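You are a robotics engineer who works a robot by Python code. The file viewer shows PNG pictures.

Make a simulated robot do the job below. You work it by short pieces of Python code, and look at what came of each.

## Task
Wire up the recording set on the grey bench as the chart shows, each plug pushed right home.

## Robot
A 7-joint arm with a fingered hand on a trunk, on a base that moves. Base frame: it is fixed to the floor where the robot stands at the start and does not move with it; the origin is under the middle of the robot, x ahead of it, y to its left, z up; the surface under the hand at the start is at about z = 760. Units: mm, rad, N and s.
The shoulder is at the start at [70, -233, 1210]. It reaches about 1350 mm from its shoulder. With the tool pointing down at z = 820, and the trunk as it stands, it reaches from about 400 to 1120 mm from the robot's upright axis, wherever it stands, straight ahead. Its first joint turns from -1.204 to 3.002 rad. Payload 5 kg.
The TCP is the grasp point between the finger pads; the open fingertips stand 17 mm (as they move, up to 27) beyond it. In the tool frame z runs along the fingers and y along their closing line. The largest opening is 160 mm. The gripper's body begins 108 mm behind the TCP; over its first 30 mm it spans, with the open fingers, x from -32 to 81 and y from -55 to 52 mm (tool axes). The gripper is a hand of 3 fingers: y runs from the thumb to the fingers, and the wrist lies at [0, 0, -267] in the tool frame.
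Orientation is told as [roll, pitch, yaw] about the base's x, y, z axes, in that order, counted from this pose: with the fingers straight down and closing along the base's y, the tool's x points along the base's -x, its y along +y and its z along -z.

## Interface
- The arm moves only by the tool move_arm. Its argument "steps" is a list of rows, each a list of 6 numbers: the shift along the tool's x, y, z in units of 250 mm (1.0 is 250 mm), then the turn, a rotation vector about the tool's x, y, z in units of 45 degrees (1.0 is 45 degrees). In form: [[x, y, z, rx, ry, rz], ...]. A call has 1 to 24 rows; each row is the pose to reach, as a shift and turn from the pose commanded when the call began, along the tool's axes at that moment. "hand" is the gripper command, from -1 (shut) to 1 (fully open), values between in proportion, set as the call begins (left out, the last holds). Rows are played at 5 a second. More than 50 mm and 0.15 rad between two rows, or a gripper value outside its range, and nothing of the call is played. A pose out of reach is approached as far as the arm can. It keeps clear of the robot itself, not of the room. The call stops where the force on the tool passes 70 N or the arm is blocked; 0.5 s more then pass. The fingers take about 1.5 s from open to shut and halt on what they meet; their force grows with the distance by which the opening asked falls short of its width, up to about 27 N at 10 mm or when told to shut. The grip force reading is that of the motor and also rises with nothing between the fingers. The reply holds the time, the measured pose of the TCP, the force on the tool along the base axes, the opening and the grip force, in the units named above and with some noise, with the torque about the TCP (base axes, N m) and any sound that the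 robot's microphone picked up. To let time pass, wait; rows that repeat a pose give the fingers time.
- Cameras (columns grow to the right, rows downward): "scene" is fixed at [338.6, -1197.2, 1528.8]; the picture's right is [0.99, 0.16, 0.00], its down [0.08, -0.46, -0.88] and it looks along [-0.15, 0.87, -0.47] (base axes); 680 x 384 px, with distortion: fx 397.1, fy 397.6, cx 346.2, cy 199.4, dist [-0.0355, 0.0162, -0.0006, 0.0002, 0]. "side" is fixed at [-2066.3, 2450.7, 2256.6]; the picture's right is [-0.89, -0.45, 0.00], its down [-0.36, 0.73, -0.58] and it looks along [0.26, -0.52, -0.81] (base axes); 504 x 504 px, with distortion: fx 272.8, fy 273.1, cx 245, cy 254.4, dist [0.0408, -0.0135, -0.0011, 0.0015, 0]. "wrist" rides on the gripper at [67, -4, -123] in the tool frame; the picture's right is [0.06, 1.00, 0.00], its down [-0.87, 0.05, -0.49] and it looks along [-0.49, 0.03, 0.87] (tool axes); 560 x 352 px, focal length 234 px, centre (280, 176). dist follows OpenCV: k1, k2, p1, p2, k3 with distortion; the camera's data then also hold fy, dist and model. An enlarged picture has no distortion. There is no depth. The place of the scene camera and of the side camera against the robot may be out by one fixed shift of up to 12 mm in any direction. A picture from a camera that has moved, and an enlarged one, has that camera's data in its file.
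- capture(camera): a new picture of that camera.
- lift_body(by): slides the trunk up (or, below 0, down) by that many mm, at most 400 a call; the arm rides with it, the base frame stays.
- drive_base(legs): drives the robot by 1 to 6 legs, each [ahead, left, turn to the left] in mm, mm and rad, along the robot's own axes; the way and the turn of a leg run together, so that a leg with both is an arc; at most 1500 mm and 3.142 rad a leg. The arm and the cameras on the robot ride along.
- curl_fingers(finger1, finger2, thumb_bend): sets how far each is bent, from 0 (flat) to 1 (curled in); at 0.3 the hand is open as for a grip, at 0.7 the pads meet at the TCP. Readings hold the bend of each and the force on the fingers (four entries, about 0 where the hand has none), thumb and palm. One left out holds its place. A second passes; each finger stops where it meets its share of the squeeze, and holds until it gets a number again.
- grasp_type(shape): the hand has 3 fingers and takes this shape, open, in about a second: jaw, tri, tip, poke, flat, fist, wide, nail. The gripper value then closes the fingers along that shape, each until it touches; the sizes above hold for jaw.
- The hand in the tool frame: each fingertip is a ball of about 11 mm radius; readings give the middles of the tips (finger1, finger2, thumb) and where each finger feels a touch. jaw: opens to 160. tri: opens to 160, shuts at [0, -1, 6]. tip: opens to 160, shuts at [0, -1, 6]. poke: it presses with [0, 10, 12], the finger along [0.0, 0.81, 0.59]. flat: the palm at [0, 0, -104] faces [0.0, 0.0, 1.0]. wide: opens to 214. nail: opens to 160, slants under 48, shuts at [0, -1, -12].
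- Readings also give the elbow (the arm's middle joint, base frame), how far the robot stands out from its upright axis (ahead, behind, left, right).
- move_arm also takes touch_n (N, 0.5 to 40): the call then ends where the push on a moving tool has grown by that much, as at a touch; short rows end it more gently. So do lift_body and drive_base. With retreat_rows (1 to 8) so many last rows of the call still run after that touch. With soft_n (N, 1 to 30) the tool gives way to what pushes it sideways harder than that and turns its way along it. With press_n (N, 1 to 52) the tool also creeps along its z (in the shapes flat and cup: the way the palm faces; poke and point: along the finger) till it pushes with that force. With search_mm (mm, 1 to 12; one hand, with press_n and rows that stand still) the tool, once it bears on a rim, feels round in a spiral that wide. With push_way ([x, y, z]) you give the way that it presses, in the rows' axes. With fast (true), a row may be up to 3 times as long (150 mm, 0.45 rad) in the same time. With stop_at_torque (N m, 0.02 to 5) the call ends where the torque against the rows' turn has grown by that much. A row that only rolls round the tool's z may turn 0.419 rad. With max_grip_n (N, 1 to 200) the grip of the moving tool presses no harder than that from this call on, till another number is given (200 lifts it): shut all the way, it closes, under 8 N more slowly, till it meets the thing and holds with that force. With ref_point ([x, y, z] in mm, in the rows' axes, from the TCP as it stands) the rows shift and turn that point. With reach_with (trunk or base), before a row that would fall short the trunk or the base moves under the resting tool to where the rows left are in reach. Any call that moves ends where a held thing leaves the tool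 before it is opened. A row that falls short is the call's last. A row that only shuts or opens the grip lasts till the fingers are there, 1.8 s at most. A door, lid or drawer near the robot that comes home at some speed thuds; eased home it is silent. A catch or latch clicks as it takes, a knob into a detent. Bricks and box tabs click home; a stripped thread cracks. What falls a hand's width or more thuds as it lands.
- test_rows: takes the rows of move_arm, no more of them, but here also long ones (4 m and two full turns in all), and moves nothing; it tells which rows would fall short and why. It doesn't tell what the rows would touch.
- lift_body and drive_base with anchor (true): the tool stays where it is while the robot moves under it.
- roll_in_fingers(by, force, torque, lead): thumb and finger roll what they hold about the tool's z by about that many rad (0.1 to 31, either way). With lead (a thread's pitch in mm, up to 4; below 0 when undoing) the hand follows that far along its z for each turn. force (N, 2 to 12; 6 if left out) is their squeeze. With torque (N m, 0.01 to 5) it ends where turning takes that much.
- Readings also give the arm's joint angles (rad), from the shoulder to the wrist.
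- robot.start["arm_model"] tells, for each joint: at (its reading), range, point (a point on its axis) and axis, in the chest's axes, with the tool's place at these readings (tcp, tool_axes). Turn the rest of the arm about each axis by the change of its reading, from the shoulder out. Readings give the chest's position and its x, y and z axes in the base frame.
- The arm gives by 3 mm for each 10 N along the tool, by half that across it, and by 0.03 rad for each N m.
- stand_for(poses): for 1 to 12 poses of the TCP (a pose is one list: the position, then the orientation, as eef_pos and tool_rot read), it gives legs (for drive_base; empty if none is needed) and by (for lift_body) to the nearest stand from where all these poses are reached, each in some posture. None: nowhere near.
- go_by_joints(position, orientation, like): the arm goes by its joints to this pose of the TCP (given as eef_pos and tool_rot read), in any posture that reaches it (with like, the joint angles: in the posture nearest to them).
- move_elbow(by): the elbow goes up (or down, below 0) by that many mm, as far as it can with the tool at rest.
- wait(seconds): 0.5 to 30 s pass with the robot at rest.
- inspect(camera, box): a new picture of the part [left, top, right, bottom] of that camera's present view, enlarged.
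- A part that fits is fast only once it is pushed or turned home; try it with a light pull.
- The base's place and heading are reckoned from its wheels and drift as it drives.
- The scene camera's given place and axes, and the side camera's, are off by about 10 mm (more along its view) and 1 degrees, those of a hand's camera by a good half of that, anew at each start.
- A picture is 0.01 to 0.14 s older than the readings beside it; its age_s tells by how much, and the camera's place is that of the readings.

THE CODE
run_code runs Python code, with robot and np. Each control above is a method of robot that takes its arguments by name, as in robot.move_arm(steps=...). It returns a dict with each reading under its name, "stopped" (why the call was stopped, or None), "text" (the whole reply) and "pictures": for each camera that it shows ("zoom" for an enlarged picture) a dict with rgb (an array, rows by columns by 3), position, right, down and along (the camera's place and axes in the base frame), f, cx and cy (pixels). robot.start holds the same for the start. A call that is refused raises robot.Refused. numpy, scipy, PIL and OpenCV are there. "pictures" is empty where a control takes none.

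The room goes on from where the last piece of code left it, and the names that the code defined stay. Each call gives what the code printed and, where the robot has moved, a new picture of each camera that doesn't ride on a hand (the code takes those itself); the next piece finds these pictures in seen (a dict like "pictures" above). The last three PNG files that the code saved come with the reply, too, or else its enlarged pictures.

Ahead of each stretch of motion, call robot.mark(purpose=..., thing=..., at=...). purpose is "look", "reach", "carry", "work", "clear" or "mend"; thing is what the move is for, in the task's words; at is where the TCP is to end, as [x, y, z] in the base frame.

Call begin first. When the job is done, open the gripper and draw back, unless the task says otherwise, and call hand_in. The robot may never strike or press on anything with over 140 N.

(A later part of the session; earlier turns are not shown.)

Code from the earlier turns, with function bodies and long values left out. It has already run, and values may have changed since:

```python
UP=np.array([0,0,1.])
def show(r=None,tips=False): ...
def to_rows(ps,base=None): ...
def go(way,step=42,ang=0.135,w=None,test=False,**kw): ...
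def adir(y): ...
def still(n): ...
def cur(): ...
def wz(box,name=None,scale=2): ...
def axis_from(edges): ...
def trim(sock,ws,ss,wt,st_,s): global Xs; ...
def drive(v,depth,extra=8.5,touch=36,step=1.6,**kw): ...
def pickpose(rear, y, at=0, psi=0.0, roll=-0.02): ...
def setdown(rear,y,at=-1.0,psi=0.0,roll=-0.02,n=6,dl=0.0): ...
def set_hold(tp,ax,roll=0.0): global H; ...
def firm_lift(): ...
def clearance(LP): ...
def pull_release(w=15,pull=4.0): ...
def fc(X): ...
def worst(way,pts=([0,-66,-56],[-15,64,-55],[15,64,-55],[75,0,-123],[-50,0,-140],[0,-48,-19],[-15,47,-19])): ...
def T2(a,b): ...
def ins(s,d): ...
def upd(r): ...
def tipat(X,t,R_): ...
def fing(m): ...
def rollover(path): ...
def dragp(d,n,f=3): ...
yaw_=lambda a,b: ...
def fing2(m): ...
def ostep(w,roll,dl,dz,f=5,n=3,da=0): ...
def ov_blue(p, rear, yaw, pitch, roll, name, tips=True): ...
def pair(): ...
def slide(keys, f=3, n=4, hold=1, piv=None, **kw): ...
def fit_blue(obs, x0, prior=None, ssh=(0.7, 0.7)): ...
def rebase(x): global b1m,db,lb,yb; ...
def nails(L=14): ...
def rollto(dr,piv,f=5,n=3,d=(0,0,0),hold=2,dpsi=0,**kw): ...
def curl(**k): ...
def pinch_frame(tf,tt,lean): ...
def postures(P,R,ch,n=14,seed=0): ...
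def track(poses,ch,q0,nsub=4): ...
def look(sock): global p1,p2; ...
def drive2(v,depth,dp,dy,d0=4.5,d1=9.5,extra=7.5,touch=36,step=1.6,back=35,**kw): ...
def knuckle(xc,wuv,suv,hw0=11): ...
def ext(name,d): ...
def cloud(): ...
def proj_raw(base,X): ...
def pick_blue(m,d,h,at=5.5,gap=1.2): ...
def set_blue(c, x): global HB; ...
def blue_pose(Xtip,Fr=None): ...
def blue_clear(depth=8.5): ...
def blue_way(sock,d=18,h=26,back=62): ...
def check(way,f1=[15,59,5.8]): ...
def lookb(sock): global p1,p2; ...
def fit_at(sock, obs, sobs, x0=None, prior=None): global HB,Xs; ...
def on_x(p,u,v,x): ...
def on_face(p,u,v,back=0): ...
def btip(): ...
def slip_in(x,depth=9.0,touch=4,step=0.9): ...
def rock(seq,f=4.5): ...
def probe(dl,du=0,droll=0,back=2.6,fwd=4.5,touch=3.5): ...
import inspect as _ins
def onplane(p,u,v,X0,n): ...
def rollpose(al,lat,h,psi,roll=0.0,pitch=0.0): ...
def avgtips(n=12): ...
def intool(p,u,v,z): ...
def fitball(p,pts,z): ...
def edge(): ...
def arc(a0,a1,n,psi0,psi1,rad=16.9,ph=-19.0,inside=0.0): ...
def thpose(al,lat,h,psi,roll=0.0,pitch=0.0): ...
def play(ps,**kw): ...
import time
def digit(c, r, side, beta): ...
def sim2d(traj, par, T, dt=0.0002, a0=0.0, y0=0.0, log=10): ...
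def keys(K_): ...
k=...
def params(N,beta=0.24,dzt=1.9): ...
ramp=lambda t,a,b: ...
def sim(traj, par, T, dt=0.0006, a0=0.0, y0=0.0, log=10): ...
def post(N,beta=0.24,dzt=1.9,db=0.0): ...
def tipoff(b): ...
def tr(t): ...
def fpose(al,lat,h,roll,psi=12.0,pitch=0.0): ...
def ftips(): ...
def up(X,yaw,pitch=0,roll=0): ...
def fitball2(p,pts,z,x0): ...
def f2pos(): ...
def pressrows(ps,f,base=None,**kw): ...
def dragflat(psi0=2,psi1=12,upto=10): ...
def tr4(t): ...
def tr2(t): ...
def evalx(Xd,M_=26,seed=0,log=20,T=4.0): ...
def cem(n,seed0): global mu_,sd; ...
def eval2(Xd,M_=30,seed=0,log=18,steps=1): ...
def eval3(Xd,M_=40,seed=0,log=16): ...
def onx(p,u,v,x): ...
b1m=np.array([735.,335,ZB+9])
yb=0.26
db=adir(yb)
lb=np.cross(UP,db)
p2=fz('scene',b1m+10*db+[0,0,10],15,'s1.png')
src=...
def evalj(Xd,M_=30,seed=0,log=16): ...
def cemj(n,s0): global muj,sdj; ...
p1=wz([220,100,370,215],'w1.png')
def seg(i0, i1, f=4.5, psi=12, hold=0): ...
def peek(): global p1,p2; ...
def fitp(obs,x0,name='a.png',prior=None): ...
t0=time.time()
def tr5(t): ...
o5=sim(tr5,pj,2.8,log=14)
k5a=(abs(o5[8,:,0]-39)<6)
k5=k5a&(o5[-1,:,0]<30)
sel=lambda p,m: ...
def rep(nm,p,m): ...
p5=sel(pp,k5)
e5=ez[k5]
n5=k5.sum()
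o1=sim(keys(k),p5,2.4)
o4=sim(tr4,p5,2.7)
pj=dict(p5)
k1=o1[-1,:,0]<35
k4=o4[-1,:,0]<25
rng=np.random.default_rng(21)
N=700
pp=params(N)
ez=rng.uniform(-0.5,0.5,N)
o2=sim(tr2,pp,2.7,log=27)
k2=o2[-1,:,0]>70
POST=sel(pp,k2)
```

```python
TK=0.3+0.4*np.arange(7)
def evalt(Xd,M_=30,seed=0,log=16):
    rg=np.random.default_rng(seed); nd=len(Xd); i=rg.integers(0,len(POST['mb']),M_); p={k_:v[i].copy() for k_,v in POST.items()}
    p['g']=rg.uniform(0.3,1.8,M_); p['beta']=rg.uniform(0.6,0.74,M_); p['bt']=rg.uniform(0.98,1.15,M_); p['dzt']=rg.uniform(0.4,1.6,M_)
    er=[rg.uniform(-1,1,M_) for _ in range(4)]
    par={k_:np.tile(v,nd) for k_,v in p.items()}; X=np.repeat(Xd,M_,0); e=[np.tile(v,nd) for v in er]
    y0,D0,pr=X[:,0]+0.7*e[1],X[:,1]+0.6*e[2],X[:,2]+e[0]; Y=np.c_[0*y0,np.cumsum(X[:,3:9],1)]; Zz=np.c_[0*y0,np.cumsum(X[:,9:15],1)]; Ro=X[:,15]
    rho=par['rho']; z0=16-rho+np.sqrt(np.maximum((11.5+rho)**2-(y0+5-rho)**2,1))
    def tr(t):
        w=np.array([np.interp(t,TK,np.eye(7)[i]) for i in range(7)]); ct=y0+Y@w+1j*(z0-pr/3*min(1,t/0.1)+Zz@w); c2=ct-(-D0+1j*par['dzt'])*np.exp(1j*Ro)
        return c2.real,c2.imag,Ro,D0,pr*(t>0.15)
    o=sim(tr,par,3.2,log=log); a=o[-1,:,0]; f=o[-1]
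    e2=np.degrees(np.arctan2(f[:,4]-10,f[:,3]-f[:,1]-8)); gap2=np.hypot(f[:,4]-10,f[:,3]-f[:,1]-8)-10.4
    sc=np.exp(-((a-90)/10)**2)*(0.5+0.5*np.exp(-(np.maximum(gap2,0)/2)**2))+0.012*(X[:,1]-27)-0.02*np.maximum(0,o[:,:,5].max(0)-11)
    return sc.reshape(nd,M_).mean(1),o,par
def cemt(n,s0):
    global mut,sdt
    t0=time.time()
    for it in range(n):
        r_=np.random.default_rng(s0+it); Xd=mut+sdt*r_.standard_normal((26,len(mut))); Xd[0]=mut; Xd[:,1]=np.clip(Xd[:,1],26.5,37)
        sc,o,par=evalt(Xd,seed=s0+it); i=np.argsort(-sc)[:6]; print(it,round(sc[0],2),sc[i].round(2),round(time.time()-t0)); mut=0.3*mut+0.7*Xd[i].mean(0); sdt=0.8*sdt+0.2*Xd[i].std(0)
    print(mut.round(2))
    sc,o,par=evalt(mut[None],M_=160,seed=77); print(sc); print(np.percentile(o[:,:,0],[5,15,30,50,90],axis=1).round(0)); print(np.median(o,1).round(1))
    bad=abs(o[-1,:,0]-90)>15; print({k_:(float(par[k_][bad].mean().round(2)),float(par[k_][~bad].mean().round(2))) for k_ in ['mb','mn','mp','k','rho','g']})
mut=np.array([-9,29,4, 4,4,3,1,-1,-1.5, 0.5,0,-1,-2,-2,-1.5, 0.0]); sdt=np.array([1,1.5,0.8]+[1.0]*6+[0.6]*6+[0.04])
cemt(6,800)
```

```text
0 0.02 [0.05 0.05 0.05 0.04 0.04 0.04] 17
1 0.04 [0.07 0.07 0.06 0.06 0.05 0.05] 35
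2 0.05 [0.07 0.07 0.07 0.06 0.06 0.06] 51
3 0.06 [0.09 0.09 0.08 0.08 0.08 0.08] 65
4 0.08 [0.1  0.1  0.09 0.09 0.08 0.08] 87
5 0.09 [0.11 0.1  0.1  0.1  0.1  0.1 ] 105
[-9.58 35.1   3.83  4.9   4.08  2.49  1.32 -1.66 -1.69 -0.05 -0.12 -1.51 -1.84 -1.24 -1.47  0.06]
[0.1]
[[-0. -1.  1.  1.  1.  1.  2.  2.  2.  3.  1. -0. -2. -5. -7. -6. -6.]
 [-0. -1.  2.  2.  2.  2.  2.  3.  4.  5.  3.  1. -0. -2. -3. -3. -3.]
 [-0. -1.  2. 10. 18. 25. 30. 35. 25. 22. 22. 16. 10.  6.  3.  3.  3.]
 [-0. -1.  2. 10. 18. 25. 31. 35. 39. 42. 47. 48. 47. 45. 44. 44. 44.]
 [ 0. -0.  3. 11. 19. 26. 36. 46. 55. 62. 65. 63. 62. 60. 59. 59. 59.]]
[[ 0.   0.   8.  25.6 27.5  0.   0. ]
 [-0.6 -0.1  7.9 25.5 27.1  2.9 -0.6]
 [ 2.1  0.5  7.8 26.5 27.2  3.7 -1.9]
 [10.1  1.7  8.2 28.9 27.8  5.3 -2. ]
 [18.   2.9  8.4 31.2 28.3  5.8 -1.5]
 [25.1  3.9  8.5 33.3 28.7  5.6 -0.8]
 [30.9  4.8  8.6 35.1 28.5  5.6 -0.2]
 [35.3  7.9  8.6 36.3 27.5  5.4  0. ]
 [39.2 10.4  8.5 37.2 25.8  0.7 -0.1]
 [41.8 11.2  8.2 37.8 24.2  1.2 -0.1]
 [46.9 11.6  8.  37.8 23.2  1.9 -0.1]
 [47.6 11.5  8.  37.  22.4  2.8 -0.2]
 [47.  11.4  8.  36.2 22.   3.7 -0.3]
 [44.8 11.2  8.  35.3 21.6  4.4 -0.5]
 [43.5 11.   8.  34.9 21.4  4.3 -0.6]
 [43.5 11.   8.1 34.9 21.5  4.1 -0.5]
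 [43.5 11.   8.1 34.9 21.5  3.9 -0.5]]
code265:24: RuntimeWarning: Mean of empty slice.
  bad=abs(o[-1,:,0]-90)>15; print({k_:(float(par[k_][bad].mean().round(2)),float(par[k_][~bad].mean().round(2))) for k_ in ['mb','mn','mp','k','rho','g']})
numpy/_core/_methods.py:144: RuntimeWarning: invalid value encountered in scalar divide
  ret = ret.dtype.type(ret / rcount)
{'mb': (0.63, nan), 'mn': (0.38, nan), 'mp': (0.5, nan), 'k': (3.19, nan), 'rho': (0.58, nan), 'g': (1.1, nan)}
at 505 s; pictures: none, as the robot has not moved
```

```python
sc,o,par=evalt(mut[None],M_=12,seed=5)
for j in range(4): print({k_:float(par[k_][j].round(2)) for k_ in ['mb','mn','mp','k','rho','g']}); print(o[4:,j].round(1))
```

```text
{'mb': 0.61, 'mn': 0.15, 'mp': 0.6, 'k': 4.51, 'rho': 0.0, 'g': 0.91}
[[17.7  2.8  8.6 31.7 29.4  6.3 -1.7]
 [24.8  3.9  8.8 33.8 29.8  6.2 -0.9]
 [30.5  4.8  8.9 35.6 29.9  6.4 -0.3]
 [34.7  5.4  8.9 36.9 29.9  6.8  0.2]
 [38.1  6.   8.8 37.9 29.7  7.1  0.6]
 [44.6  7.   8.9 38.6 29.3  3.4 -0. ]
 [43.  11.3  9.2 38.4 25.9  0.5 -0.1]
 [43.6 11.5  9.2 37.6 24.8  0.7 -0.2]
 [44.3 11.6  9.1 36.7 23.7  0.9 -0.2]
 [44.6 11.6  9.1 35.9 22.6  1.4 -0.4]
 [44.6 11.6  9.  35.4 22.   1.9 -0.5]
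 [45.1 11.7  9.  35.4 21.9  2.2 -0.5]
 [45.5 11.8  9.  35.4 21.7  2.5 -0.6]]
{'mb': 0.74, 'mn': 0.34, 'mp': 0.53, 'k': 3.44, 'rho': 1.14, 'g': 0.37}
[[18.3  2.8  8.3 30.6 28.1  7.  -1.5]
 [25.7  3.9  8.4 32.7 28.4  7.4 -0.8]
 [31.7  4.8  8.3 34.5 28.4  8.  -0.1]
 [42.  10.4  8.8 35.8 25.5  0.  -0. ]
 [40.4 11.8  8.8 36.7 24.1  0.4 -0.2]
 [46.7 12.8  8.6 37.3 23.   0.9 -0.2]
 [50.2 13.3  8.4 37.3 22.2  1.4 -0.3]
 [49.3 13.2  8.4 36.4 21.5  1.9 -0.4]
 [47.7 13.   8.4 35.5 20.8  2.5 -0.6]
 [45.7 12.7  8.4 34.6 20.2  3.1 -0.9]
 [44.4 12.5  8.5 34.2 19.8  3.4 -1.1]
 [44.3 12.5  8.4 34.2 19.8  3.6 -1.1]
 [44.3 12.5  8.4 34.2 19.7  3.7 -1.2]]
{'mb': 0.54, 'mn': 0.34, 'mp': 0.39, 'k': 3.53, 'rho': 0.54, 'g': 0.37}
[[18.   2.8  8.4 31.8 28.3  6.7 -1.6]
 [25.2  3.9  8.6 34.  28.7  7.1 -0.9]
 [31.   4.8  8.6 35.8 28.7  7.7 -0.2]
 [24.6 12.7  9.2 37.  25.2  0.2 -0.2]
 [30.  13.5  9.2 38.  24.1  0.2 -0.1]
 [35.  14.3  9.2 38.6 23.   0.3 -0.2]
 [37.8 14.8  9.1 38.6 21.9  0.3 -0.2]
 [37.  14.7  9.1 37.7 21.   0.3 -0.2]
 [36.1 14.5  9.2 36.9 20.1  0.4 -0.2]
 [33.3 14.4  9.2 36.  19.1  0.3 -0.2]
 [19.1 14.8  9.  35.6 18.3 -0.  -0.1]
 [13.4 15.2  8.8 35.6 18.  -0.  -0.1]
 [11.9 15.4  8.7 35.6 17.8  0.1 -0.1]]
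{'mb': 0.79, 'mn': 0.24, 'mp': 0.48, 'k': 1.3, 'rho': 1.21, 'g': 1.8}
[[19.   2.9  8.5 31.3 28.2  4.9 -1. ]
 [26.2  4.   8.6 33.4 28.5  4.5 -0.4]
 [44.3  7.3  9.  35.1 27.1  0.  -0. ]
 [45.   9.1  8.7 36.3 24.9  0.2 -0.1]
 [56.3 10.8  8.1 37.3 23.1  0.5 -0.1]
 [63.2 11.7  7.4 38.  22.2  2.7 -0.1]
 [63.5 11.8  7.3 37.9 21.9  3.9 -0.1]
 [61.3 11.5  7.4 37.  21.6  4.1 -0.2]
 [59.1 11.2  7.6 36.2 21.3  4.3 -0.4]
 [56.7 10.9  7.7 35.3 21.   4.3 -0.6]
 [55.5 10.7  7.8 34.8 20.9  4.  -0.6]
 [55.6 10.7  7.9 34.8 20.9  3.7 -0.6]
 [55.7 10.7  7.9 34.9 21.   3.5 -0.6]]
at 505 s; pictures: none, as the robot has not moved
```

```python
TK=0.3+0.4*np.arange(9)
def evalt(Xd,M_=30,seed=0,log=20):
    rg=np.random.default_rng(seed); nd=len(Xd); i=rg.integers(0,len(POST['mb']),M_); p={k_:v[i].copy() for k_,v in POST.items()}
    p['g']=rg.uniform(0.3,1.8,M_); p['beta']=rg.uniform(0.56,0.7,M_); p['bt']=rg.uniform(0.95,1.1,M_); p['dzt']=rg.uniform(0.4,1.6,M_)
    er=[rg.uniform(-1,1,M_) for _ in range(4)]
    par={k_:np.tile(v,nd) for k_,v in p.items()}; X=np.repeat(Xd,M_,0); e=[np.tile(v,nd) for v in er]
    c0,D0,pr=X[:,0]+0.9*e[1],X[:,1]+0.6*e[2],X[:,2]+e[0]; Y=np.c_[0*c0,np.cumsum(X[:,3:11],1)]; Zz=np.c_[0*c0,np.cumsum(X[:,11:19],1)]; Ro=np.c_[X[:,19],X[:,19],X[:,19],X[:,19],X[:,20:24],0*c0]
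    oy,oz=tipoff(par['beta']+Ro[:,0])
    def tr(t):
        w=np.array([np.interp(t,TK,np.eye(9)[i]) for i in range(9)])
        return c0-oy+Y@w,16-oz-pr/3*min(1,t/0.1)+Zz@w,Ro@w,D0,pr*(t>0.15)
    o=sim(tr,par,4.0,log=log); a=o[-1,:,0]; f=o[-1]
    mid=f[:,3]-D0/2-f[:,1]
    sc=np.exp(-((a-90)/10)**2)*(0.5+0.5*np.exp(-(mid/2.5)**2))+0.2*np.exp(-((a-90)/40)**2)+0.012*(X[:,1]-27)-0.02*np.maximum(0,o[:,:,5].max(0)-11)
    return sc.reshape(nd,M_).mean(1),o,par
def cemt(n,s0):
    global mut,sdt
    t0=time.time()
    for it in range(n):
        r_=np.random.default_rng(s0+it); Xd=mut+sdt*r_.standard_normal((26,len(mut))); Xd[0]=mut; Xd[:,1]=np.clip(Xd[:,1],26.3,37)
        sc,o,par=evalt(Xd,M_=24,seed=s0+it); i=np.argsort(-sc)[:6]; print(it,round(sc[0],2),sc[i].round(2),round(time.time()-t0)); mut=0.3*mut+0.7*Xd[i].mean(0); sdt=0.8*sdt+0.2*Xd[i].std(0)
    print(mut.round(2))
    sc,o,par=evalt(mut[None],M_=160,seed=77); print(sc); print(np.percentile(o[:,:,0],[5,15,30,50,90],axis=1).round(0)); print(np.median(o,1).round(1)); print('mid',np.percentile(o[-1,:,3]-mut[1]/2-o[-1,:,1],[5,50,95]))
    bad=abs(o[-1,:,0]-90)>15; print({k_:(float(par[k_][bad].mean().round(2)),float(par[k_][~bad].mean().round(2))) for k_ in ['mb','mn','mp','k','rho','g']})
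mut=np.array([0.5,26.8,3.5, 5.5,5.5,5.5,5.5,5,4.5,0,-2.5, -0.2,-0.8,-1,-1,-0.8,-0.8,-1,-1.5, 0.2,0.2,0.17,0.13,0.06]); sdt=np.array([0.9,0.8,0.7]+[0.9]*8+[0.5]*8+[0.05]*5)
cemt(6,900)
```

```text
0 0.33 [0.65 0.49 0.47 0.44 0.39 0.39] 21
1 0.68 [1.01 1.01 0.99 0.94 0.91 0.82] 40
2 0.97 [1.08 0.99 0.99 0.97 0.97 0.97] 56
3 0.94 [1.08 1.07 1.04 1.03 1.02 1.  ] 71
4 1.04 [1.08 1.06 1.04 1.04 1.02 1.02] 82
5 1.04 [1.05 1.04 1.04 1.03 1.03 1.02] 94
[ 0.97 27.45  5.37  5.34  5.57  6.36  6.06  5.48  4.9   0.72 -1.83 -0.4  -1.03 -1.8  -1.46 -0.56 -0.88 -0.97 -1.44  0.25  0.22  0.14  0.11  0.06]
[1.01]
[[-0.  0.  2.  8. 17. 28. 35. 37. 44. 50. 57. 71. 80. 89. 89. 89. 88. 82. 78. 78. 78.]
 [ 0.  0.  3. 12. 22. 32. 40. 51. 63. 73. 82. 89. 89. 89. 89. 89. 89. 87. 87. 87. 87.]
 [ 0.  0.  4. 14. 24. 34. 43. 54. 65. 76. 89. 89. 89. 89. 89. 89. 89. 89. 89. 89. 89.]
 [ 0.  0.  4. 14. 25. 35. 44. 55. 67. 79. 90. 90. 90. 90. 90. 90. 90. 90. 90. 90. 90.]
 [ 0.  0.  4. 15. 25. 36. 46. 58. 75. 90. 90. 90. 91. 92. 93. 94. 95. 91. 91. 91. 91.]]
[[ 0.   0.   8.  -0.7 29.4  0.   0. ]
 [ 0.2  0.   7.8 -0.6 28.9  4.1  0.2]
 [ 3.8  0.6  7.9  0.5 28.8  4.8 -0.7]
 [14.   2.1  8.3  3.3 28.8  5.5  0. ]
 [24.6  3.7  8.7  6.2 28.5  5.5  0.9]
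 [34.9  5.3  8.8  9.  27.8  5.1  1.4]
 [44.1  6.8  8.7 12.  26.9  5.1  1.1]
 [55.3  8.5  8.2 15.3 25.8  4.7  1.8]
 [67.1  9.9  7.3 18.4 24.   3.1  1.6]
 [78.6 10.9  6.2 21.  22.6  2.1 -0.7]
 [89.6 12.9  4.9 23.8 21.7  2.9 -1.7]
 [89.6 15.1  4.9 26.5 21.   3.1 -1.9]
 [89.6 17.2  4.9 29.  20.3  3.9 -2.4]
 [89.6 19.3  4.8 31.3 19.9  4.8 -3. ]
 [89.6 20.5  4.8 32.7 19.5  5.1 -3.1]
 [89.8 20.6  4.8 33.1 19.1  5.4 -3. ]
 [89.8 20.5  4.8 33.2 18.8  5.6 -0.8]
 [90.1 20.2  4.7 32.8 18.4  6.1  2.8]
 [90.  19.8  4.7 32.5 18.2  6.   3.5]
 [90.  19.8  4.8 32.5 18.2  5.7  3.4]
 [90.  19.7  4.8 32.5 18.2  5.6  3.3]]
mid [-2.11 -0.9   1.99]
{'mb': (0.63, 0.63), 'mn': (0.24, 0.38), 'mp': (0.49, 0.5), 'k': (1.92, 3.24), 'rho': (0.37, 0.59), 'g': (1.32, 1.09)}
at 505 s; pictures: none, as the robot has not moved
```

```python
MUT=mut.copy()
def eval4(cfg,M_=60,seed=0):
    rg=np.random.default_rng(seed); nd=len(cfg); i=rg.integers(0,len(POST['mb']),M_); p={k_:v[i].copy() for k_,v in POST.items()}
    p['g']=rg.uniform(0.3,1.8,M_); p['beta']=rg.uniform(0.6,0.72,M_); p['bt']=rg.uniform(0.98,1.1,M_); p['dzt']=rg.uniform(0.4,1.6,M_)
    er=[rg.uniform(-1,1,M_) for _ in range(4)]
    par={k_:np.tile(v,nd) for k_,v in p.items()}; X=np.repeat(np.array(cfg,float),M_,0); e=[np.tile(v,nd) for v in er]; pr,Dend,dur=X[:,0],X[:,1]+0.5*e[0],X[:,2]; D0=27.4
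    def tr(t):
        s=[np.clip((t-a)/dur,0,1) for a in (0.8,1.6,2.4)]; sz=[np.clip((t-a-0.08*e[1])/0.25,0,1) for a in (0.8,1.6,2.4)]; D=D0+(Dend-D0)*sum(s)/3
        return D/2-0.5+0.7*e[2]+0.6*e[3]*sum(s)/3,19-pr/3*min(1,t/0.3)-1.1*sz[0]-1.6*sz[1]-2.3*sz[2],0,D,pr*(t>0.3)
    o=sim(tr,par,3.2,log=16,a0=np.pi/2)
    for j,c_ in enumerate(cfg):
        s=slice(j*M_,(j+1)*M_); print(c_,[np.percentile(o[i_,s,0],[5,20,50,95]).round(0).tolist() for i_ in (3,7,11,16)],'z',np.percentile(o[-1,s,4],[10,50,90]).round(1))
eval4([(5,36.5,0.15),(9,36.5,0.15),(13,36.5,0.15),(9,35.5,0.15),(9,37.5,0.15),(9,36.5,0.05)])
```

```text
(5, 36.5, 0.15) [[67.0, 85.0, 89.0, 91.0], [56.0, 89.0, 90.0, 91.0], [56.0, 89.0, 90.0, 90.0], [13.0, 63.0, 73.0, 90.0]] z [13.  13.1 13.5]
(9, 36.5, 0.15) [[80.0, 87.0, 89.0, 92.0], [56.0, 89.0, 90.0, 91.0], [65.0, 89.0, 90.0, 90.0], [57.0, 71.0, 88.0, 90.0]] z [12.7 12.8 13.2]
(13, 36.5, 0.15) [[83.0, 88.0, 89.0, 92.0], [88.0, 89.0, 89.0, 92.0], [89.0, 89.0, 89.0, 90.0], [67.0, 81.0, 90.0, 90.0]] z [12.3 12.5 12.8]
(9, 35.5, 0.15) [[80.0, 87.0, 89.0, 92.0], [57.0, 89.0, 90.0, 92.0], [63.0, 89.0, 90.0, 91.0], [69.0, 89.0, 90.0, 90.0]] z [12.9 13.1 13.5]
(9, 37.5, 0.15) [[80.0, 87.0, 89.0, 92.0], [57.0, 89.0, 90.0, 91.0], [67.0, 89.0, 90.0, 90.0], [2.0, 15.0, 63.0, 78.0]] z [12.6 12.7 13.1]
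(9, 36.5, 0.05) [[80.0, 87.0, 89.0, 92.0], [56.0, 89.0, 90.0, 91.0], [64.0, 89.0, 90.0, 90.0], [54.0, 69.0, 84.0, 90.0]] z [12.7 12.8 13.2]
at 505 s; pictures: none, as the robot has not moved
```

```python
b1m=b1m-1.2*db-0.9*lb; yb=np.radians(17.0); db=adir(yb); lb=np.cross(UP,db)
F2=np.array([-16.1,12.3,6.0])
robot.mark(purpose='reach',thing='blue plug for the CAMERA socket',at=list(fpose(9,-0.7,29.5,0.25,20)[0]))
go([fpose(10,13,27,0.19,13),fpose(9.5,7,33,0.22,17)],step=6,ang=0.06)
ps=[fpose(9,2,33.5,0.24,19),fpose(9,-0.7,32.5,0.25,20)]
upd(robot.move_arm(steps=to_rows(ps+[ps[-1]]),hand=3.0/80-1)); show(); f2pos(); ftips(); peek()
```

```text
t 505.6 pos [737.3, 323.7, 795.7] rot [0.213, -0.064, 0.587] F [-0.5, -0.2, -0.5] T [0.02, 0.02, -0.02] w 10.4 grip 0.0 stop None
   q [1.754, 0.888, -2.042, 1.312, -1.248, 0.41, -0.164] tips [[14.9, 15.9, 5.8], [-14.5, 15.9, 6.5], [-0.1, -16.8, 4.6]] ff [0.0, 0.0, 0.1, 0.0, 0.0, 0.1]
t 506.7 pos [738.7, 315.9, 794.5] rot [0.239, -0.085, 0.639] F [-0.8, 0.5, -0.8] T [-0.02, -0.02, 0.03] w 0.1 grip 26.9 stop None
   q [1.749, 0.887, -2.053, 1.276, -1.246, 0.45, -0.25] tips [[14.7, 4.8, 4.9], [-14.9, 5.3, 5.4], [0.1, -4.7, 3.1]] ff [0.0, 0.1, 0.1, 0.0, 0.0, 0.0]
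f2 ball [ 8.7 -0.5 33.4]
tips (along,left,h) [array([-17.64, -17.9 ,  30.14]), array([ 9.97, -7.42, 32.27]), array([ -0.66, -22.1 ,  30.89])] touch []
at 507 s; pictures: scene, side, w1.png, s1.png
```

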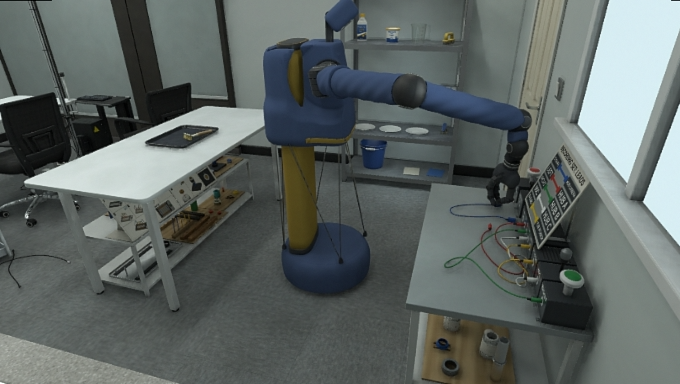

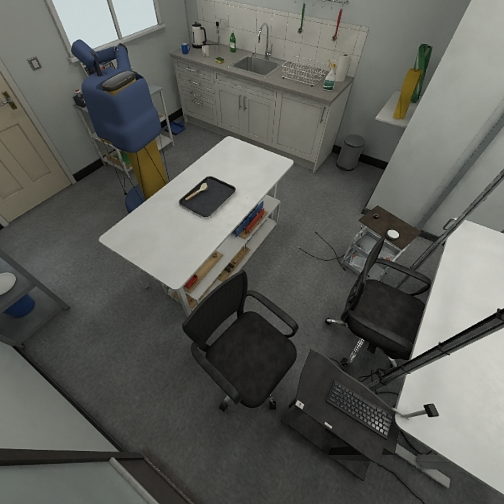

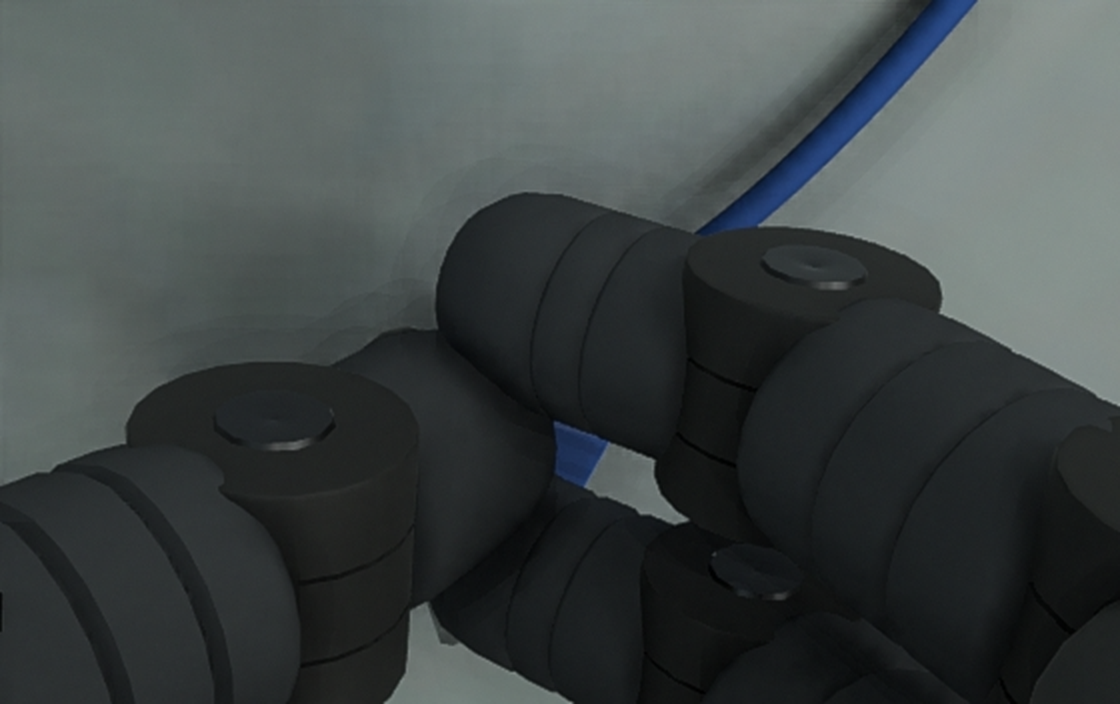

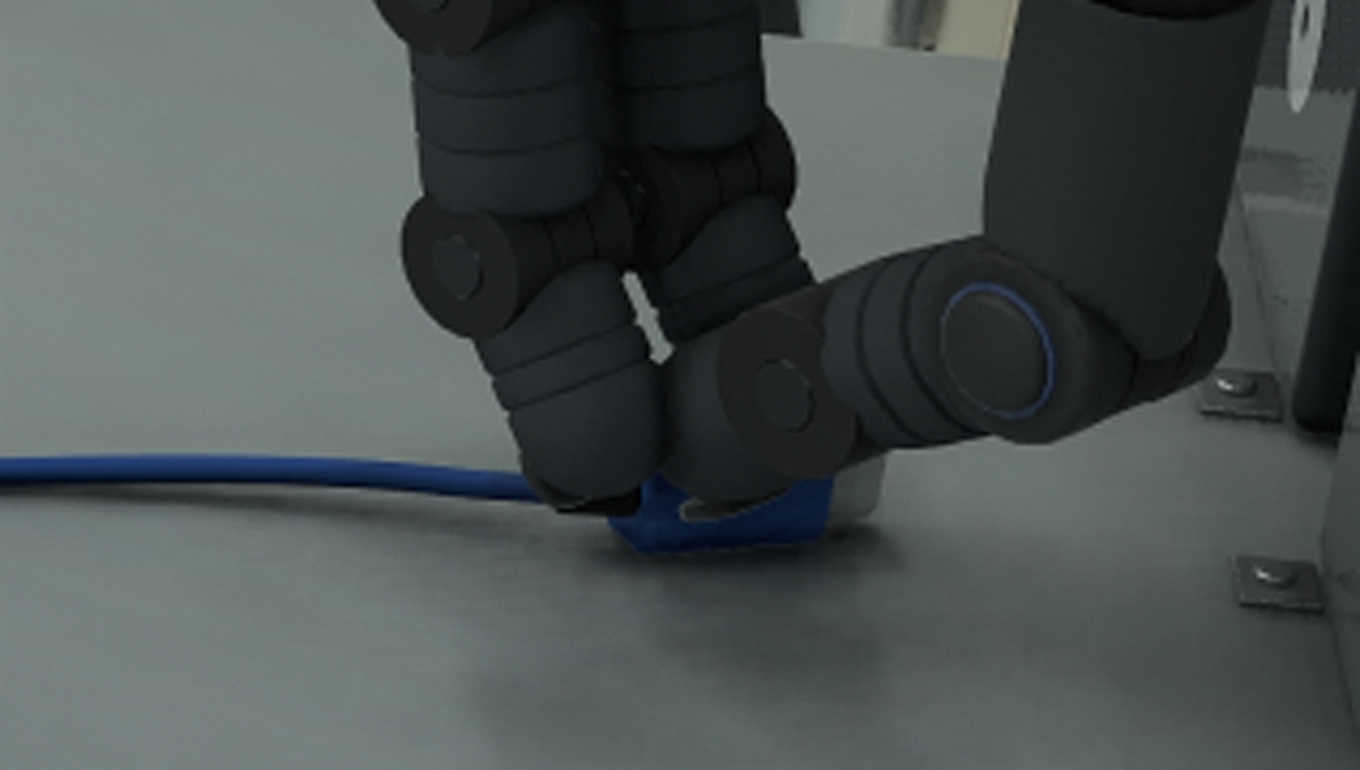

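```python
P,R=cur(); upd(robot.move_arm(steps=still(3),hand=4.3/80-1)); show(); ftips(); peek()
```

```text
t 507.8 pos [738.9, 315.9, 794.4] rot [0.239, -0.085, 0.639] F [-0.4, 0.6, -0.1] T [0.03, 0.05, -0.02] w 4.0 grip 0.1 stop None
   q [1.749, 0.887, -2.053, 1.276, -1.248, 0.45, -0.25] tips [[15.0, 13.6, 6.1], [-15.2, 12.7, 6.4], [-0.2, -13.8, 5.5]] ff [0.0, 0.0, 0.0, 0.0, 0.1, 0.1]
tips (along,left,h) [array([-20.77,  -9.79,  30.9 ]), array([ 7.89, -0.44, 32.95]), array([  2.95, -29.76,  26.34])] touch []
at 508 s; pictures: scene, side, w1.png, s1.png
```

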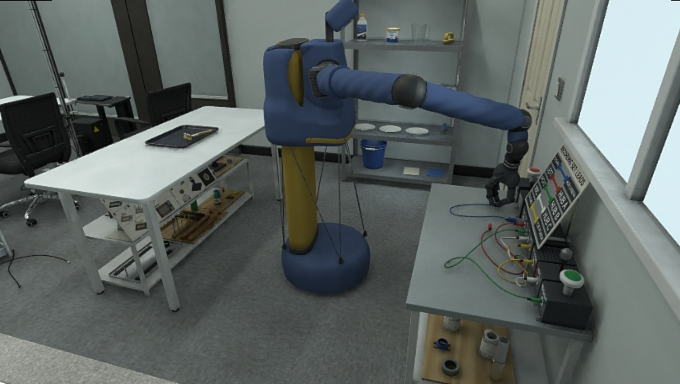

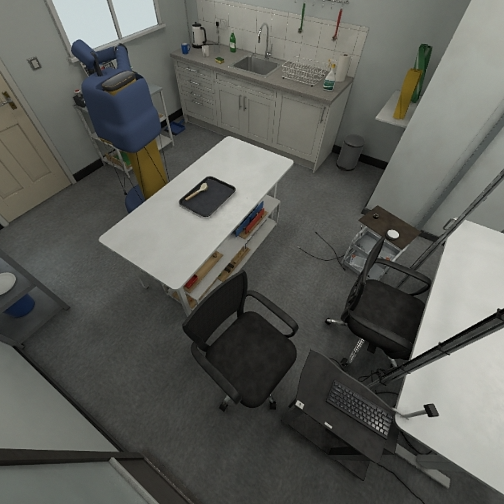

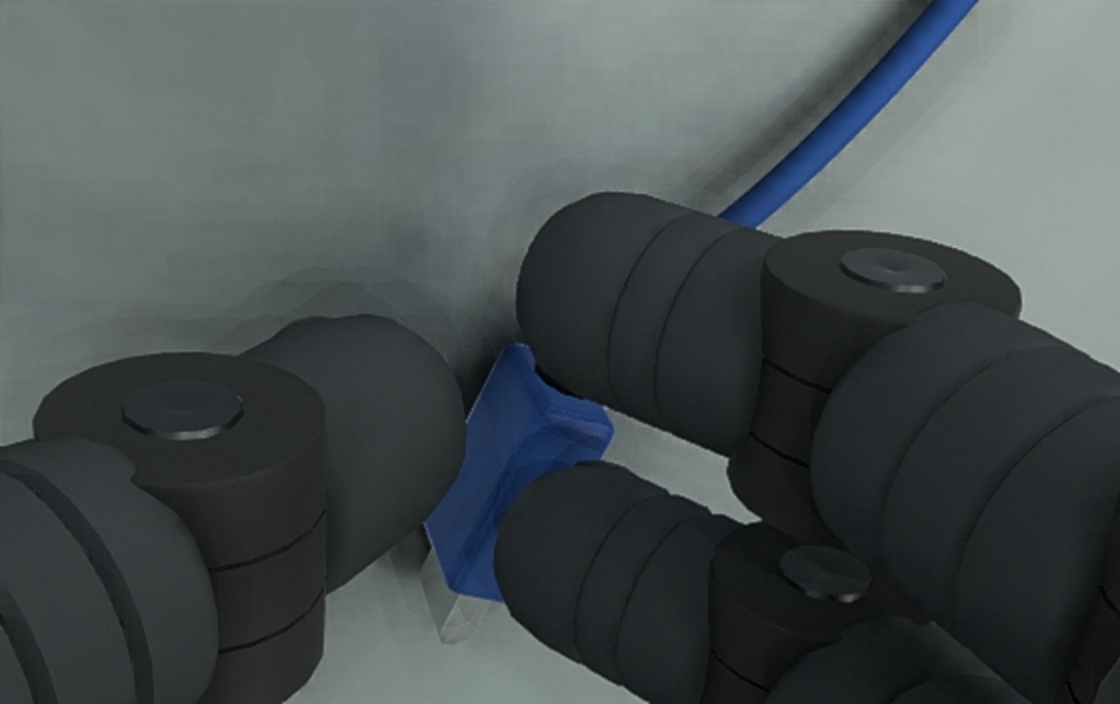

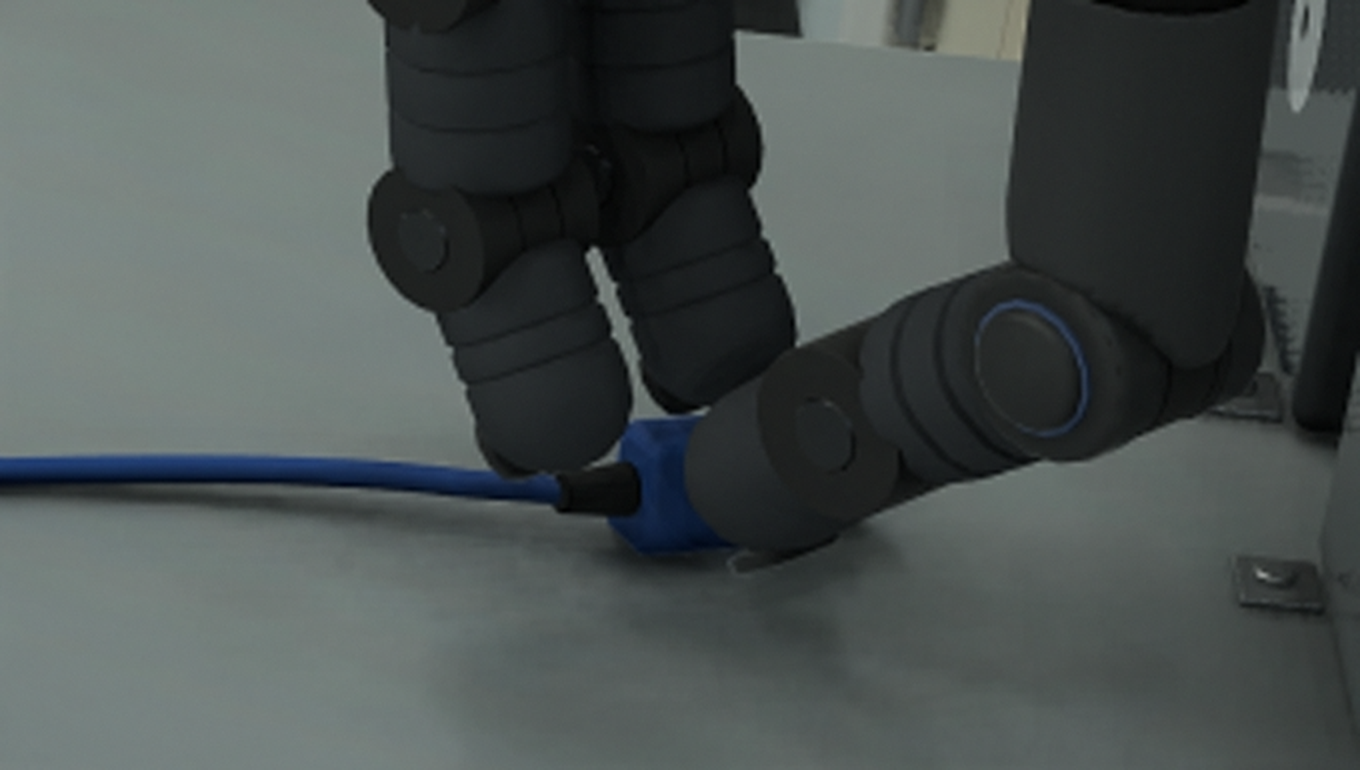

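```python
n=8; p={k_:v[:n].copy() for k_,v in POST.items()}; p['beta'][:]=0.70; p['bt'][:]=1.08; ez=np.zeros(n)
o5=sim(tr5,p,2.8,log=14)
for j in range(n): print({k_:float(p[k_][j].round(2)) for k_ in ['mb','mn','mp','k','rho','g','tau']}); print(o5[[6,8,10,11,12,13,14],j].round(1).tolist())
```

```text
{'mb': 0.53, 'mn': 0.47, 'mp': 0.47, 'k': 6.0, 'rho': 0.58, 'g': 1.97, 'tau': 0.08}
[[29.8, 4.5, 8.9, 12.4, 25.3, 3.7, 0.3], [33.6, 5.1, 8.9, 14.0, 24.7, 3.9, 0.6], [38.5, 5.9, 8.8, 16.1, 23.8, 3.9, 0.9], [42.0, 6.4, 8.7, 17.7, 23.0, 3.6, 1.1], [45.4, 7.0, 8.7, 19.3, 22.0, 3.2, 1.2], [45.7, 7.0, 8.6, 19.3, 21.9, 3.6, 1.4], [45.9, 7.0, 8.6, 19.3, 21.9, 3.8, 1.5]]
{'mb': 0.75, 'mn': 0.17, 'mp': 0.52, 'k': 6.0, 'rho': 0.0, 'g': 0.33, 'tau': 0.05}
[[29.7, 4.6, 9.2, 12.3, 25.7, 2.6, 0.1], [33.0, 5.1, 9.2, 14.0, 25.2, 2.7, 0.3], [38.5, 6.0, 9.1, 16.1, 24.3, 3.2, 0.6], [41.7, 6.5, 9.1, 17.7, 23.5, 2.8, 0.7], [44.2, 6.9, 9.0, 19.2, 22.6, 2.0, 0.6], [44.4, 7.0, 9.0, 19.2, 22.5, 2.3, 0.8], [44.5, 7.0, 9.0, 19.2, 22.5, 2.5, 0.8]]
{'mb': 0.67, 'mn': 0.55, 'mp': 0.55, 'k': 6.0, 'rho': 0.0, 'g': 1.37, 'tau': 0.03}
[[31.8, 5.0, 9.1, 12.4, 25.9, 3.7, 0.2], [35.2, 5.5, 9.1, 14.0, 25.3, 3.8, 0.5], [40.2, 6.3, 9.0, 16.1, 24.4, 3.9, 0.8], [43.6, 6.8, 8.9, 17.7, 23.6, 3.6, 0.9], [46.9, 7.3, 8.8, 19.3, 22.7, 3.1, 1.0], [47.1, 7.4, 8.8, 19.3, 22.6, 3.5, 1.2], [47.2, 7.4, 8.8, 19.3, 22.6, 3.7, 1.3]]
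{'mb': 0.68, 'mn': 0.44, 'mp': 0.58, 'k': 2.62, 'rho': 1.04, 'g': 1.43, 'tau': 0.11}
[[43.9, 6.6, 8.4, 12.5, 26.5, 4.8, 1.0], [48.8, 7.4, 8.2, 14.1, 26.1, 4.2, 1.3], [55.4, 8.3, 7.9, 16.3, 25.2, 4.1, 1.7], [60.0, 8.9, 7.6, 17.8, 24.5, 3.7, 1.9], [64.6, 9.6, 7.3, 19.4, 23.7, 3.4, 2.0], [64.9, 9.6, 7.3, 19.5, 23.6, 3.6, 2.2], [65.0, 9.6, 7.3, 19.5, 23.5, 3.7, 2.2]]
{'mb': 0.63, 'mn': 0.41, 'mp': 0.41, 'k': 6.0, 'rho': 0.94, 'g': 1.56, 'tau': 0.08}
[[43.4, 6.6, 8.4, 12.5, 26.6, 4.8, 0.8], [48.4, 7.3, 8.3, 14.1, 26.2, 4.2, 1.1], [54.8, 8.3, 8.0, 16.2, 25.4, 4.1, 1.4], [59.3, 8.9, 7.7, 17.8, 24.7, 3.8, 1.6], [64.0, 9.5, 7.4, 19.4, 23.8, 3.4, 1.7], [64.3, 9.6, 7.4, 19.4, 23.7, 3.7, 1.9], [64.4, 9.6, 7.3, 19.4, 23.7, 3.8, 2.0]]
{'mb': 0.51, 'mn': 0.26, 'mp': 0.44, 'k': 2.66, 'rho': 0.0, 'g': 1.64, 'tau': 0.12}
[[29.4, 4.5, 9.1, 12.4, 25.5, 3.5, 0.4], [33.1, 5.1, 9.1, 14.0, 24.9, 3.8, 0.7], [38.2, 5.9, 9.0, 16.1, 24.0, 3.9, 1.0], [41.9, 6.5, 9.0, 17.7, 23.2, 3.6, 1.2], [45.7, 7.1, 8.9, 19.3, 22.4, 3.3, 1.3], [45.9, 7.1, 8.8, 19.4, 22.3, 3.6, 1.5], [46.0, 7.2, 8.8, 19.4, 22.2, 3.8, 1.6]]
{'mb': 0.51, 'mn': 0.43, 'mp': 0.43, 'k': 4.15, 'rho': 0.89, 'g': 1.2, 'tau': 0.1}
[[43.6, 6.6, 8.5, 12.5, 26.6, 4.9, 0.9], [48.5, 7.4, 8.3, 14.1, 26.2, 4.3, 1.2], [55.0, 8.3, 8.0, 16.2, 25.4, 4.2, 1.6], [59.5, 8.9, 7.7, 17.8, 24.7, 3.8, 1.7], [65.8, 9.3, 7.3, 19.4, 23.7, 2.6, 1.4], [73.3, 8.1, 6.8, 19.2, 22.5, 1.2, 0.7], [77.1, 7.7, 6.4, 19.2, 21.7, 1.0, 0.6]]
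{'mb': 0.59, 'mn': 0.17, 'mp': 0.52, 'k': 1.58, 'rho': 1.15, 'g': 0.82, 'tau': 0.14}
[[44.3, 6.7, 8.3, 12.5, 26.4, 4.7, 1.1], [49.3, 7.4, 8.2, 14.1, 26.0, 4.3, 1.4], [56.0, 8.3, 7.8, 16.3, 25.1, 4.1, 1.8], [60.5, 9.0, 7.6, 17.9, 24.4, 3.8, 2.0], [67.5, 9.2, 7.2, 19.4, 23.4, 2.0, 1.3], [75.5, 7.9, 6.5, 19.2, 22.1, 0.5, 0.4], [78.4, 7.6, 6.3, 19.2, 21.5, 0.5, 0.3]]
at 508 s; pictures: none, as the robot has not moved
```

```python
src=src.replace("dz+=np.where(pr>0,par['g']*(Fz-pr),0)*dt;","dc+=np.where(pr>0,par['g']*(Fz-pr),0)*dt; d1+=(dc-d1)*dt/0.17; dz+=(d1-dz)*dt/0.17;").replace("dz=Z.copy(); Fz=Z.copy();","dz=Z.copy(); dc=Z.copy(); d1=Z.copy(); Fz=Z.copy();"); exec(src)
rng=np.random.default_rng(31); N=1400
pp=params(N); pp['mb']=rng.uniform(0.45,0.8,N); pp['mp']=rng.uniform(0.35,0.75,N); pp['mn']=np.where(rng.uniform(size=N)<0.5,pp['mp'],rng.uniform(0.12,0.5,N)); pp['k']=np.exp(rng.uniform(np.log(1.5),np.log(12),N)); pp['db']=np.zeros(N); pp['rho']=np.where(rng.uniform(size=N)<0.5,0,rng.uniform(0.5,1.8,N)); pp['drag']=pp['W']*rng.uniform(0,0.6,N); pp['g']=rng.uniform(0.2,1.3,N); pp['tau']=rng.uniform(0.005,0.08,N)
pp['beta']=np.zeros(N)+0.70; pp['bt']=np.zeros(N)+1.08; pp['dzt']=np.ones(N); ez=rng.uniform(-0.6,1.2,N)
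def tr5(t):
    f=lambda a:np.interp(t,[0,0.3,0.7,1.1,1.3,1.8,2.0,2.4],a); return -0.2+ez+f([0,0,5.5,11,14.1,14.1,16.2,19.3]),29.2-1.2*min(1,t/0.1)+f([0,0,-0.4,-2.1,-3,-3,-3.9,-5.1]),f([.31,.31,.31,.31,.28,.28,.25,.18]),34.4,4.0*(t>0.15)*(t<2.45)
o5=sim(tr5,pp,3.0,log=15); k5a=(abs(o5[9,:,0]-38)<7); k5=k5a&(o5[-1,:,0]<30); rep('5a',pp,k5a)
if k5.any(): rep('5',pp,k5); print(np.percentile(pp['g'][k5],[5,50,95]),np.percentile(ez[k5],[5,50,95])); print(np.median(o5[:,k5],1).round(1))
```

```text
5a 328 {'mb': [0.48, 0.63, 0.78], 'mn': [0.15, 0.44, 0.68], 'mp': [0.43, 0.58, 0.73], 'k': [1.62, 3.41, 10.12], 'rho': [0.0, 0.0, 0.0]}
5 24 {'mb': [0.48, 0.62, 0.77], 'mn': [0.18, 0.4, 0.71], 'mp': [0.59, 0.66, 0.74], 'k': [5.31, 9.19, 11.41], 'rho': [0.0, 0.0, 0.0]}
[0.22 0.47 1.16] [0.29 0.77 1.13]
[[ 0.   0.   8.   0.6 29.2  0.   0. ]
 [ 0.4  0.   7.9  0.6 28.8  2.3  0.3]
 [ 4.8  0.7  8.2  1.9 28.7  2.5 -0.1]
 [15.1  2.2  8.8  4.7 28.4  2.6  0.3]
 [25.2  3.9  9.1  7.5 27.7  2.7  0.1]
 [27.   4.2  9.2 10.1 26.7  2.5 -0.2]
 [34.1  5.3  9.2 13.1 25.9  3.   0.1]
 [37.4  5.9  9.1 14.7 25.3  2.9  0.2]
 [37.4  5.9  9.1 14.7 25.3  3.1  0.3]
 [37.5  5.9  9.1 14.7 25.2  3.3  0.3]
 [42.6  6.7  9.  16.8 24.4  3.7  0.5]
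 [45.5  7.1  8.9 18.4 23.5  3.   0.6]
 [33.   5.5  9.2 19.9 22.   0.1  0. ]
 [ 1.7  2.3  8.1 19.9 21.7  0.  -0. ]
 [ 1.4  2.3  8.1 19.9 21.6  0.  -0.1]
 [ 1.3  2.3  8.1 19.9 21.6  0.  -0.1]]
at 508 s; pictures: none, as the robot has not moved
```

```python
ii=np.r_[np.where(k5a)[0][:120],np.tile(np.where(k5)[0],5)]; POST={k_:v[ii] for k_,v in pp.items()}
s_=_ins.getsource(evalt).replace("p['g']=rg.uniform(0.3,1.8,M_); ","").replace("-0.02*np.maximum(0,o[:,:,5].max(0)-11)","-0.02*np.maximum(0,o[:,:,5].max(0)-15)").replace("+0.012*(X[:,1]-27)",""); exec(s_)
s_=_ins.getsource(cemt).replace("np.clip(Xd[:,1],26.3,37)","29.1"); exec(s_)
mut=MUT.copy(); mut[1]=29.1; mut[2]=8.5; mut[11:19]=[-0.5,-1.6,-2.2,-2,-1,-0.8,-0.8,-1.0]; sdt=np.array([0.8,0,1]+[0.7]*8+[0.5]*8+[0.05]*5)
cemt(6,1000)
```

```text
0 0.95 [1.02 1.01 0.99 0.99 0.99 0.99] 10
1 1.06 [1.06 1.06 1.06 1.06 1.05 1.04] 21
2 0.97 [1.   0.99 0.99 0.98 0.97 0.97] 34
3 1.05 [1.1  1.08 1.08 1.07 1.06 1.06] 46
4 1.06 [1.11 1.08 1.06 1.05 1.05 1.05] 60
5 1.07 [1.1  1.07 1.07 1.05 1.05 1.04] 70
[ 1.26 29.1   9.18  5.09  5.5   5.93  6.63  5.22  5.46  1.57 -1.16 -0.49 -1.05 -1.79 -1.6  -1.52 -0.88 -0.92 -0.99  0.21  0.15  0.1   0.08  0.06]
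[1.1]
[[-0.  0.  3.  8. 19. 30. 36. 39. 47. 54. 57. 59. 62. 75. 86. 87. 87. 84. 85. 85. 85.]
 [-0.  0.  3. 12. 22. 32. 41. 51. 63. 75. 82. 88. 88. 88. 88. 88. 88. 88. 88. 88. 88.]
 [ 0.  0.  3. 13. 24. 34. 42. 53. 65. 78. 84. 89. 89. 89. 89. 89. 89. 89. 89. 89. 89.]
 [ 0.  0.  3. 13. 24. 34. 43. 54. 65. 81. 88. 89. 89. 89. 89. 89. 89. 89. 90. 90. 90.]
 [ 0.  1.  4. 14. 25. 36. 44. 55. 76. 90. 90. 90. 90. 91. 91. 91. 92. 92. 92. 92. 92.]]
[[ 0.   0.   8.   0.1 29.4  0.   0. ]
 [ 0.3  0.   7.7  0.1 28.6  6.6  0.3]
 [ 3.3  0.6  7.7  1.2 28.5  6.9 -1.2]
 [13.1  2.   8.2  3.8 28.5  8.2 -0.2]
 [24.   3.6  8.6  6.7 28.1  8.8  1.4]
 [34.3  5.2  8.7  9.6 27.4  8.6  2.2]
 [42.8  6.6  8.5 12.4 26.6  8.5  1.6]
 [53.9  8.3  8.1 15.5 25.7  8.3  2.9]
 [65.2  9.8  7.3 18.8 24.1  6.2  3.4]
 [80.8 10.   6.1 21.6 21.6  2.  -0.3]
 [88.5 11.7  5.  24.2 20.6  3.  -1.8]
 [89.2 13.4  4.8 26.5 19.8  5.1 -3.2]
 [89.2 15.6  4.7 29.  19.2  7.3 -4.5]
 [89.2 18.   4.7 31.6 18.8  8.8 -5.2]
 [89.2 19.4  4.6 33.3 18.5  9.9 -5.7]
 [89.3 20.   4.6 34.  18.2 10.5 -6. ]
 [89.3 20.2  4.6 34.3 17.8 10.2 -4.5]
 [89.4 20.   4.6 34.3 17.4  9.9 -1.2]
 [89.5 20.   4.6 34.3 17.3  9.6  0.1]
 [89.5 20.   4.6 34.3 17.3  9.3  0.1]
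 [89.5 20.   4.6 34.3 17.3  9.1  0.1]]
mid [-1.02 -0.24  0.94]
{'mb': (0.58, 0.63), 'mn': (0.17, 0.46), 'mp': (0.63, 0.61), 'k': (8.96, 6.13), 'rho': (0.0, 0.02), 'g': (0.77, 0.69)}
at 508 s; pictures: none, as the robot has not moved
```

```python
obs=[(p1,579,428,(0.4,7.6,0)),(p1,547,424,(0.4,7.6,4.6)),(p1,611,432,(0.4,7.6,-4.6)),(p1,453,591,(27.1,7.6,4.6)),(p1,511,347,(0.4,-7.6,4.6)),(p1,425,523,(27.1,-7.6,4.6)),(p1,454,642,(36,5.5,0)),
     (p2,558,493,(-9.7,0,0)),(p2,632,488,(0,0,0)),(p2,645,551,(0.4,-7.6,4.6)),(p2,627,424,(0.4,7.6,-4.6))]
c,x=fit_blue(obs,[0,0,0,yb,0,np.pi/2],prior={2:(0,0.5),4:(0,0.01),5:(np.pi/2,0.01),3:(yb,0.02)},ssh=(2,1.5)); rebase(x)
F2=np.array([-16.1,12.5,6.0]); TH=np.array([-1.1,-13.0,5.0]); f2pos()
robot.mark(purpose='work',thing='blue plug: tip it flat between the fingertips',at=list(fpose(9,29,18,0,20)[0]))
P1,R1=fpose(9,0.6,29.3,0.21,20)
pressrows([(P1+[0,0,2],R1),(P1,R1)]+[(P1-[0,0,1.5],R1)]*3,9.0)
ov_blue(wz([220,100,370,215]),b1m,yb,0,np.pi/2,'a.png')
```

```text
rear [ 1.74  1.16 -0.07] yaw,pitch,roll [17.08 -0.06 89.82] shift [-2.25  1.04] res [ 0.1  -0.46 -0.4  -1.61  0.44  0.68 -0.13  0.67 -0.01  0.95  0.34 -0.64 -0.25  0.12  1.94 -0.07 -0.31 -0.11 -1.27  0.22 -0.09 -0.26 -1.13  0.7  -0.15 -0.1
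 -0.32  0.07]
f2 ball [ 7.1 -1.6 33.4]
t 509.3 pos [739.9, 319.7, 792.9] rot [0.198, -0.078, 0.643] F [-0.2, 0.2, 10.2] T [0.14, -0.01, 0.03] w 4.4 grip 0.0 stop None
   q [1.749, 0.885, -2.051, 1.299, -1.237, 0.403, -0.227] tips [[15.0, 13.6, 6.1], [-15.5, 11.3, 5.8], [-0.2, -13.8, 5.5]] ff [0.0, 10.8, 0.1, 0.1, 0.1, 0.1]
f2 ball [ 9.7  1.1 29.8]
tips (along,left,h) [array([-19.83,  -8.35,  27.56]), array([ 9.58, -0.24, 29.74]), array([  3.91, -28.5 ,  23.95])] touch [None, array([ 4.12, -1.06, 16.75]), None]
at 509 s; pictures: scene, side, a.png
```

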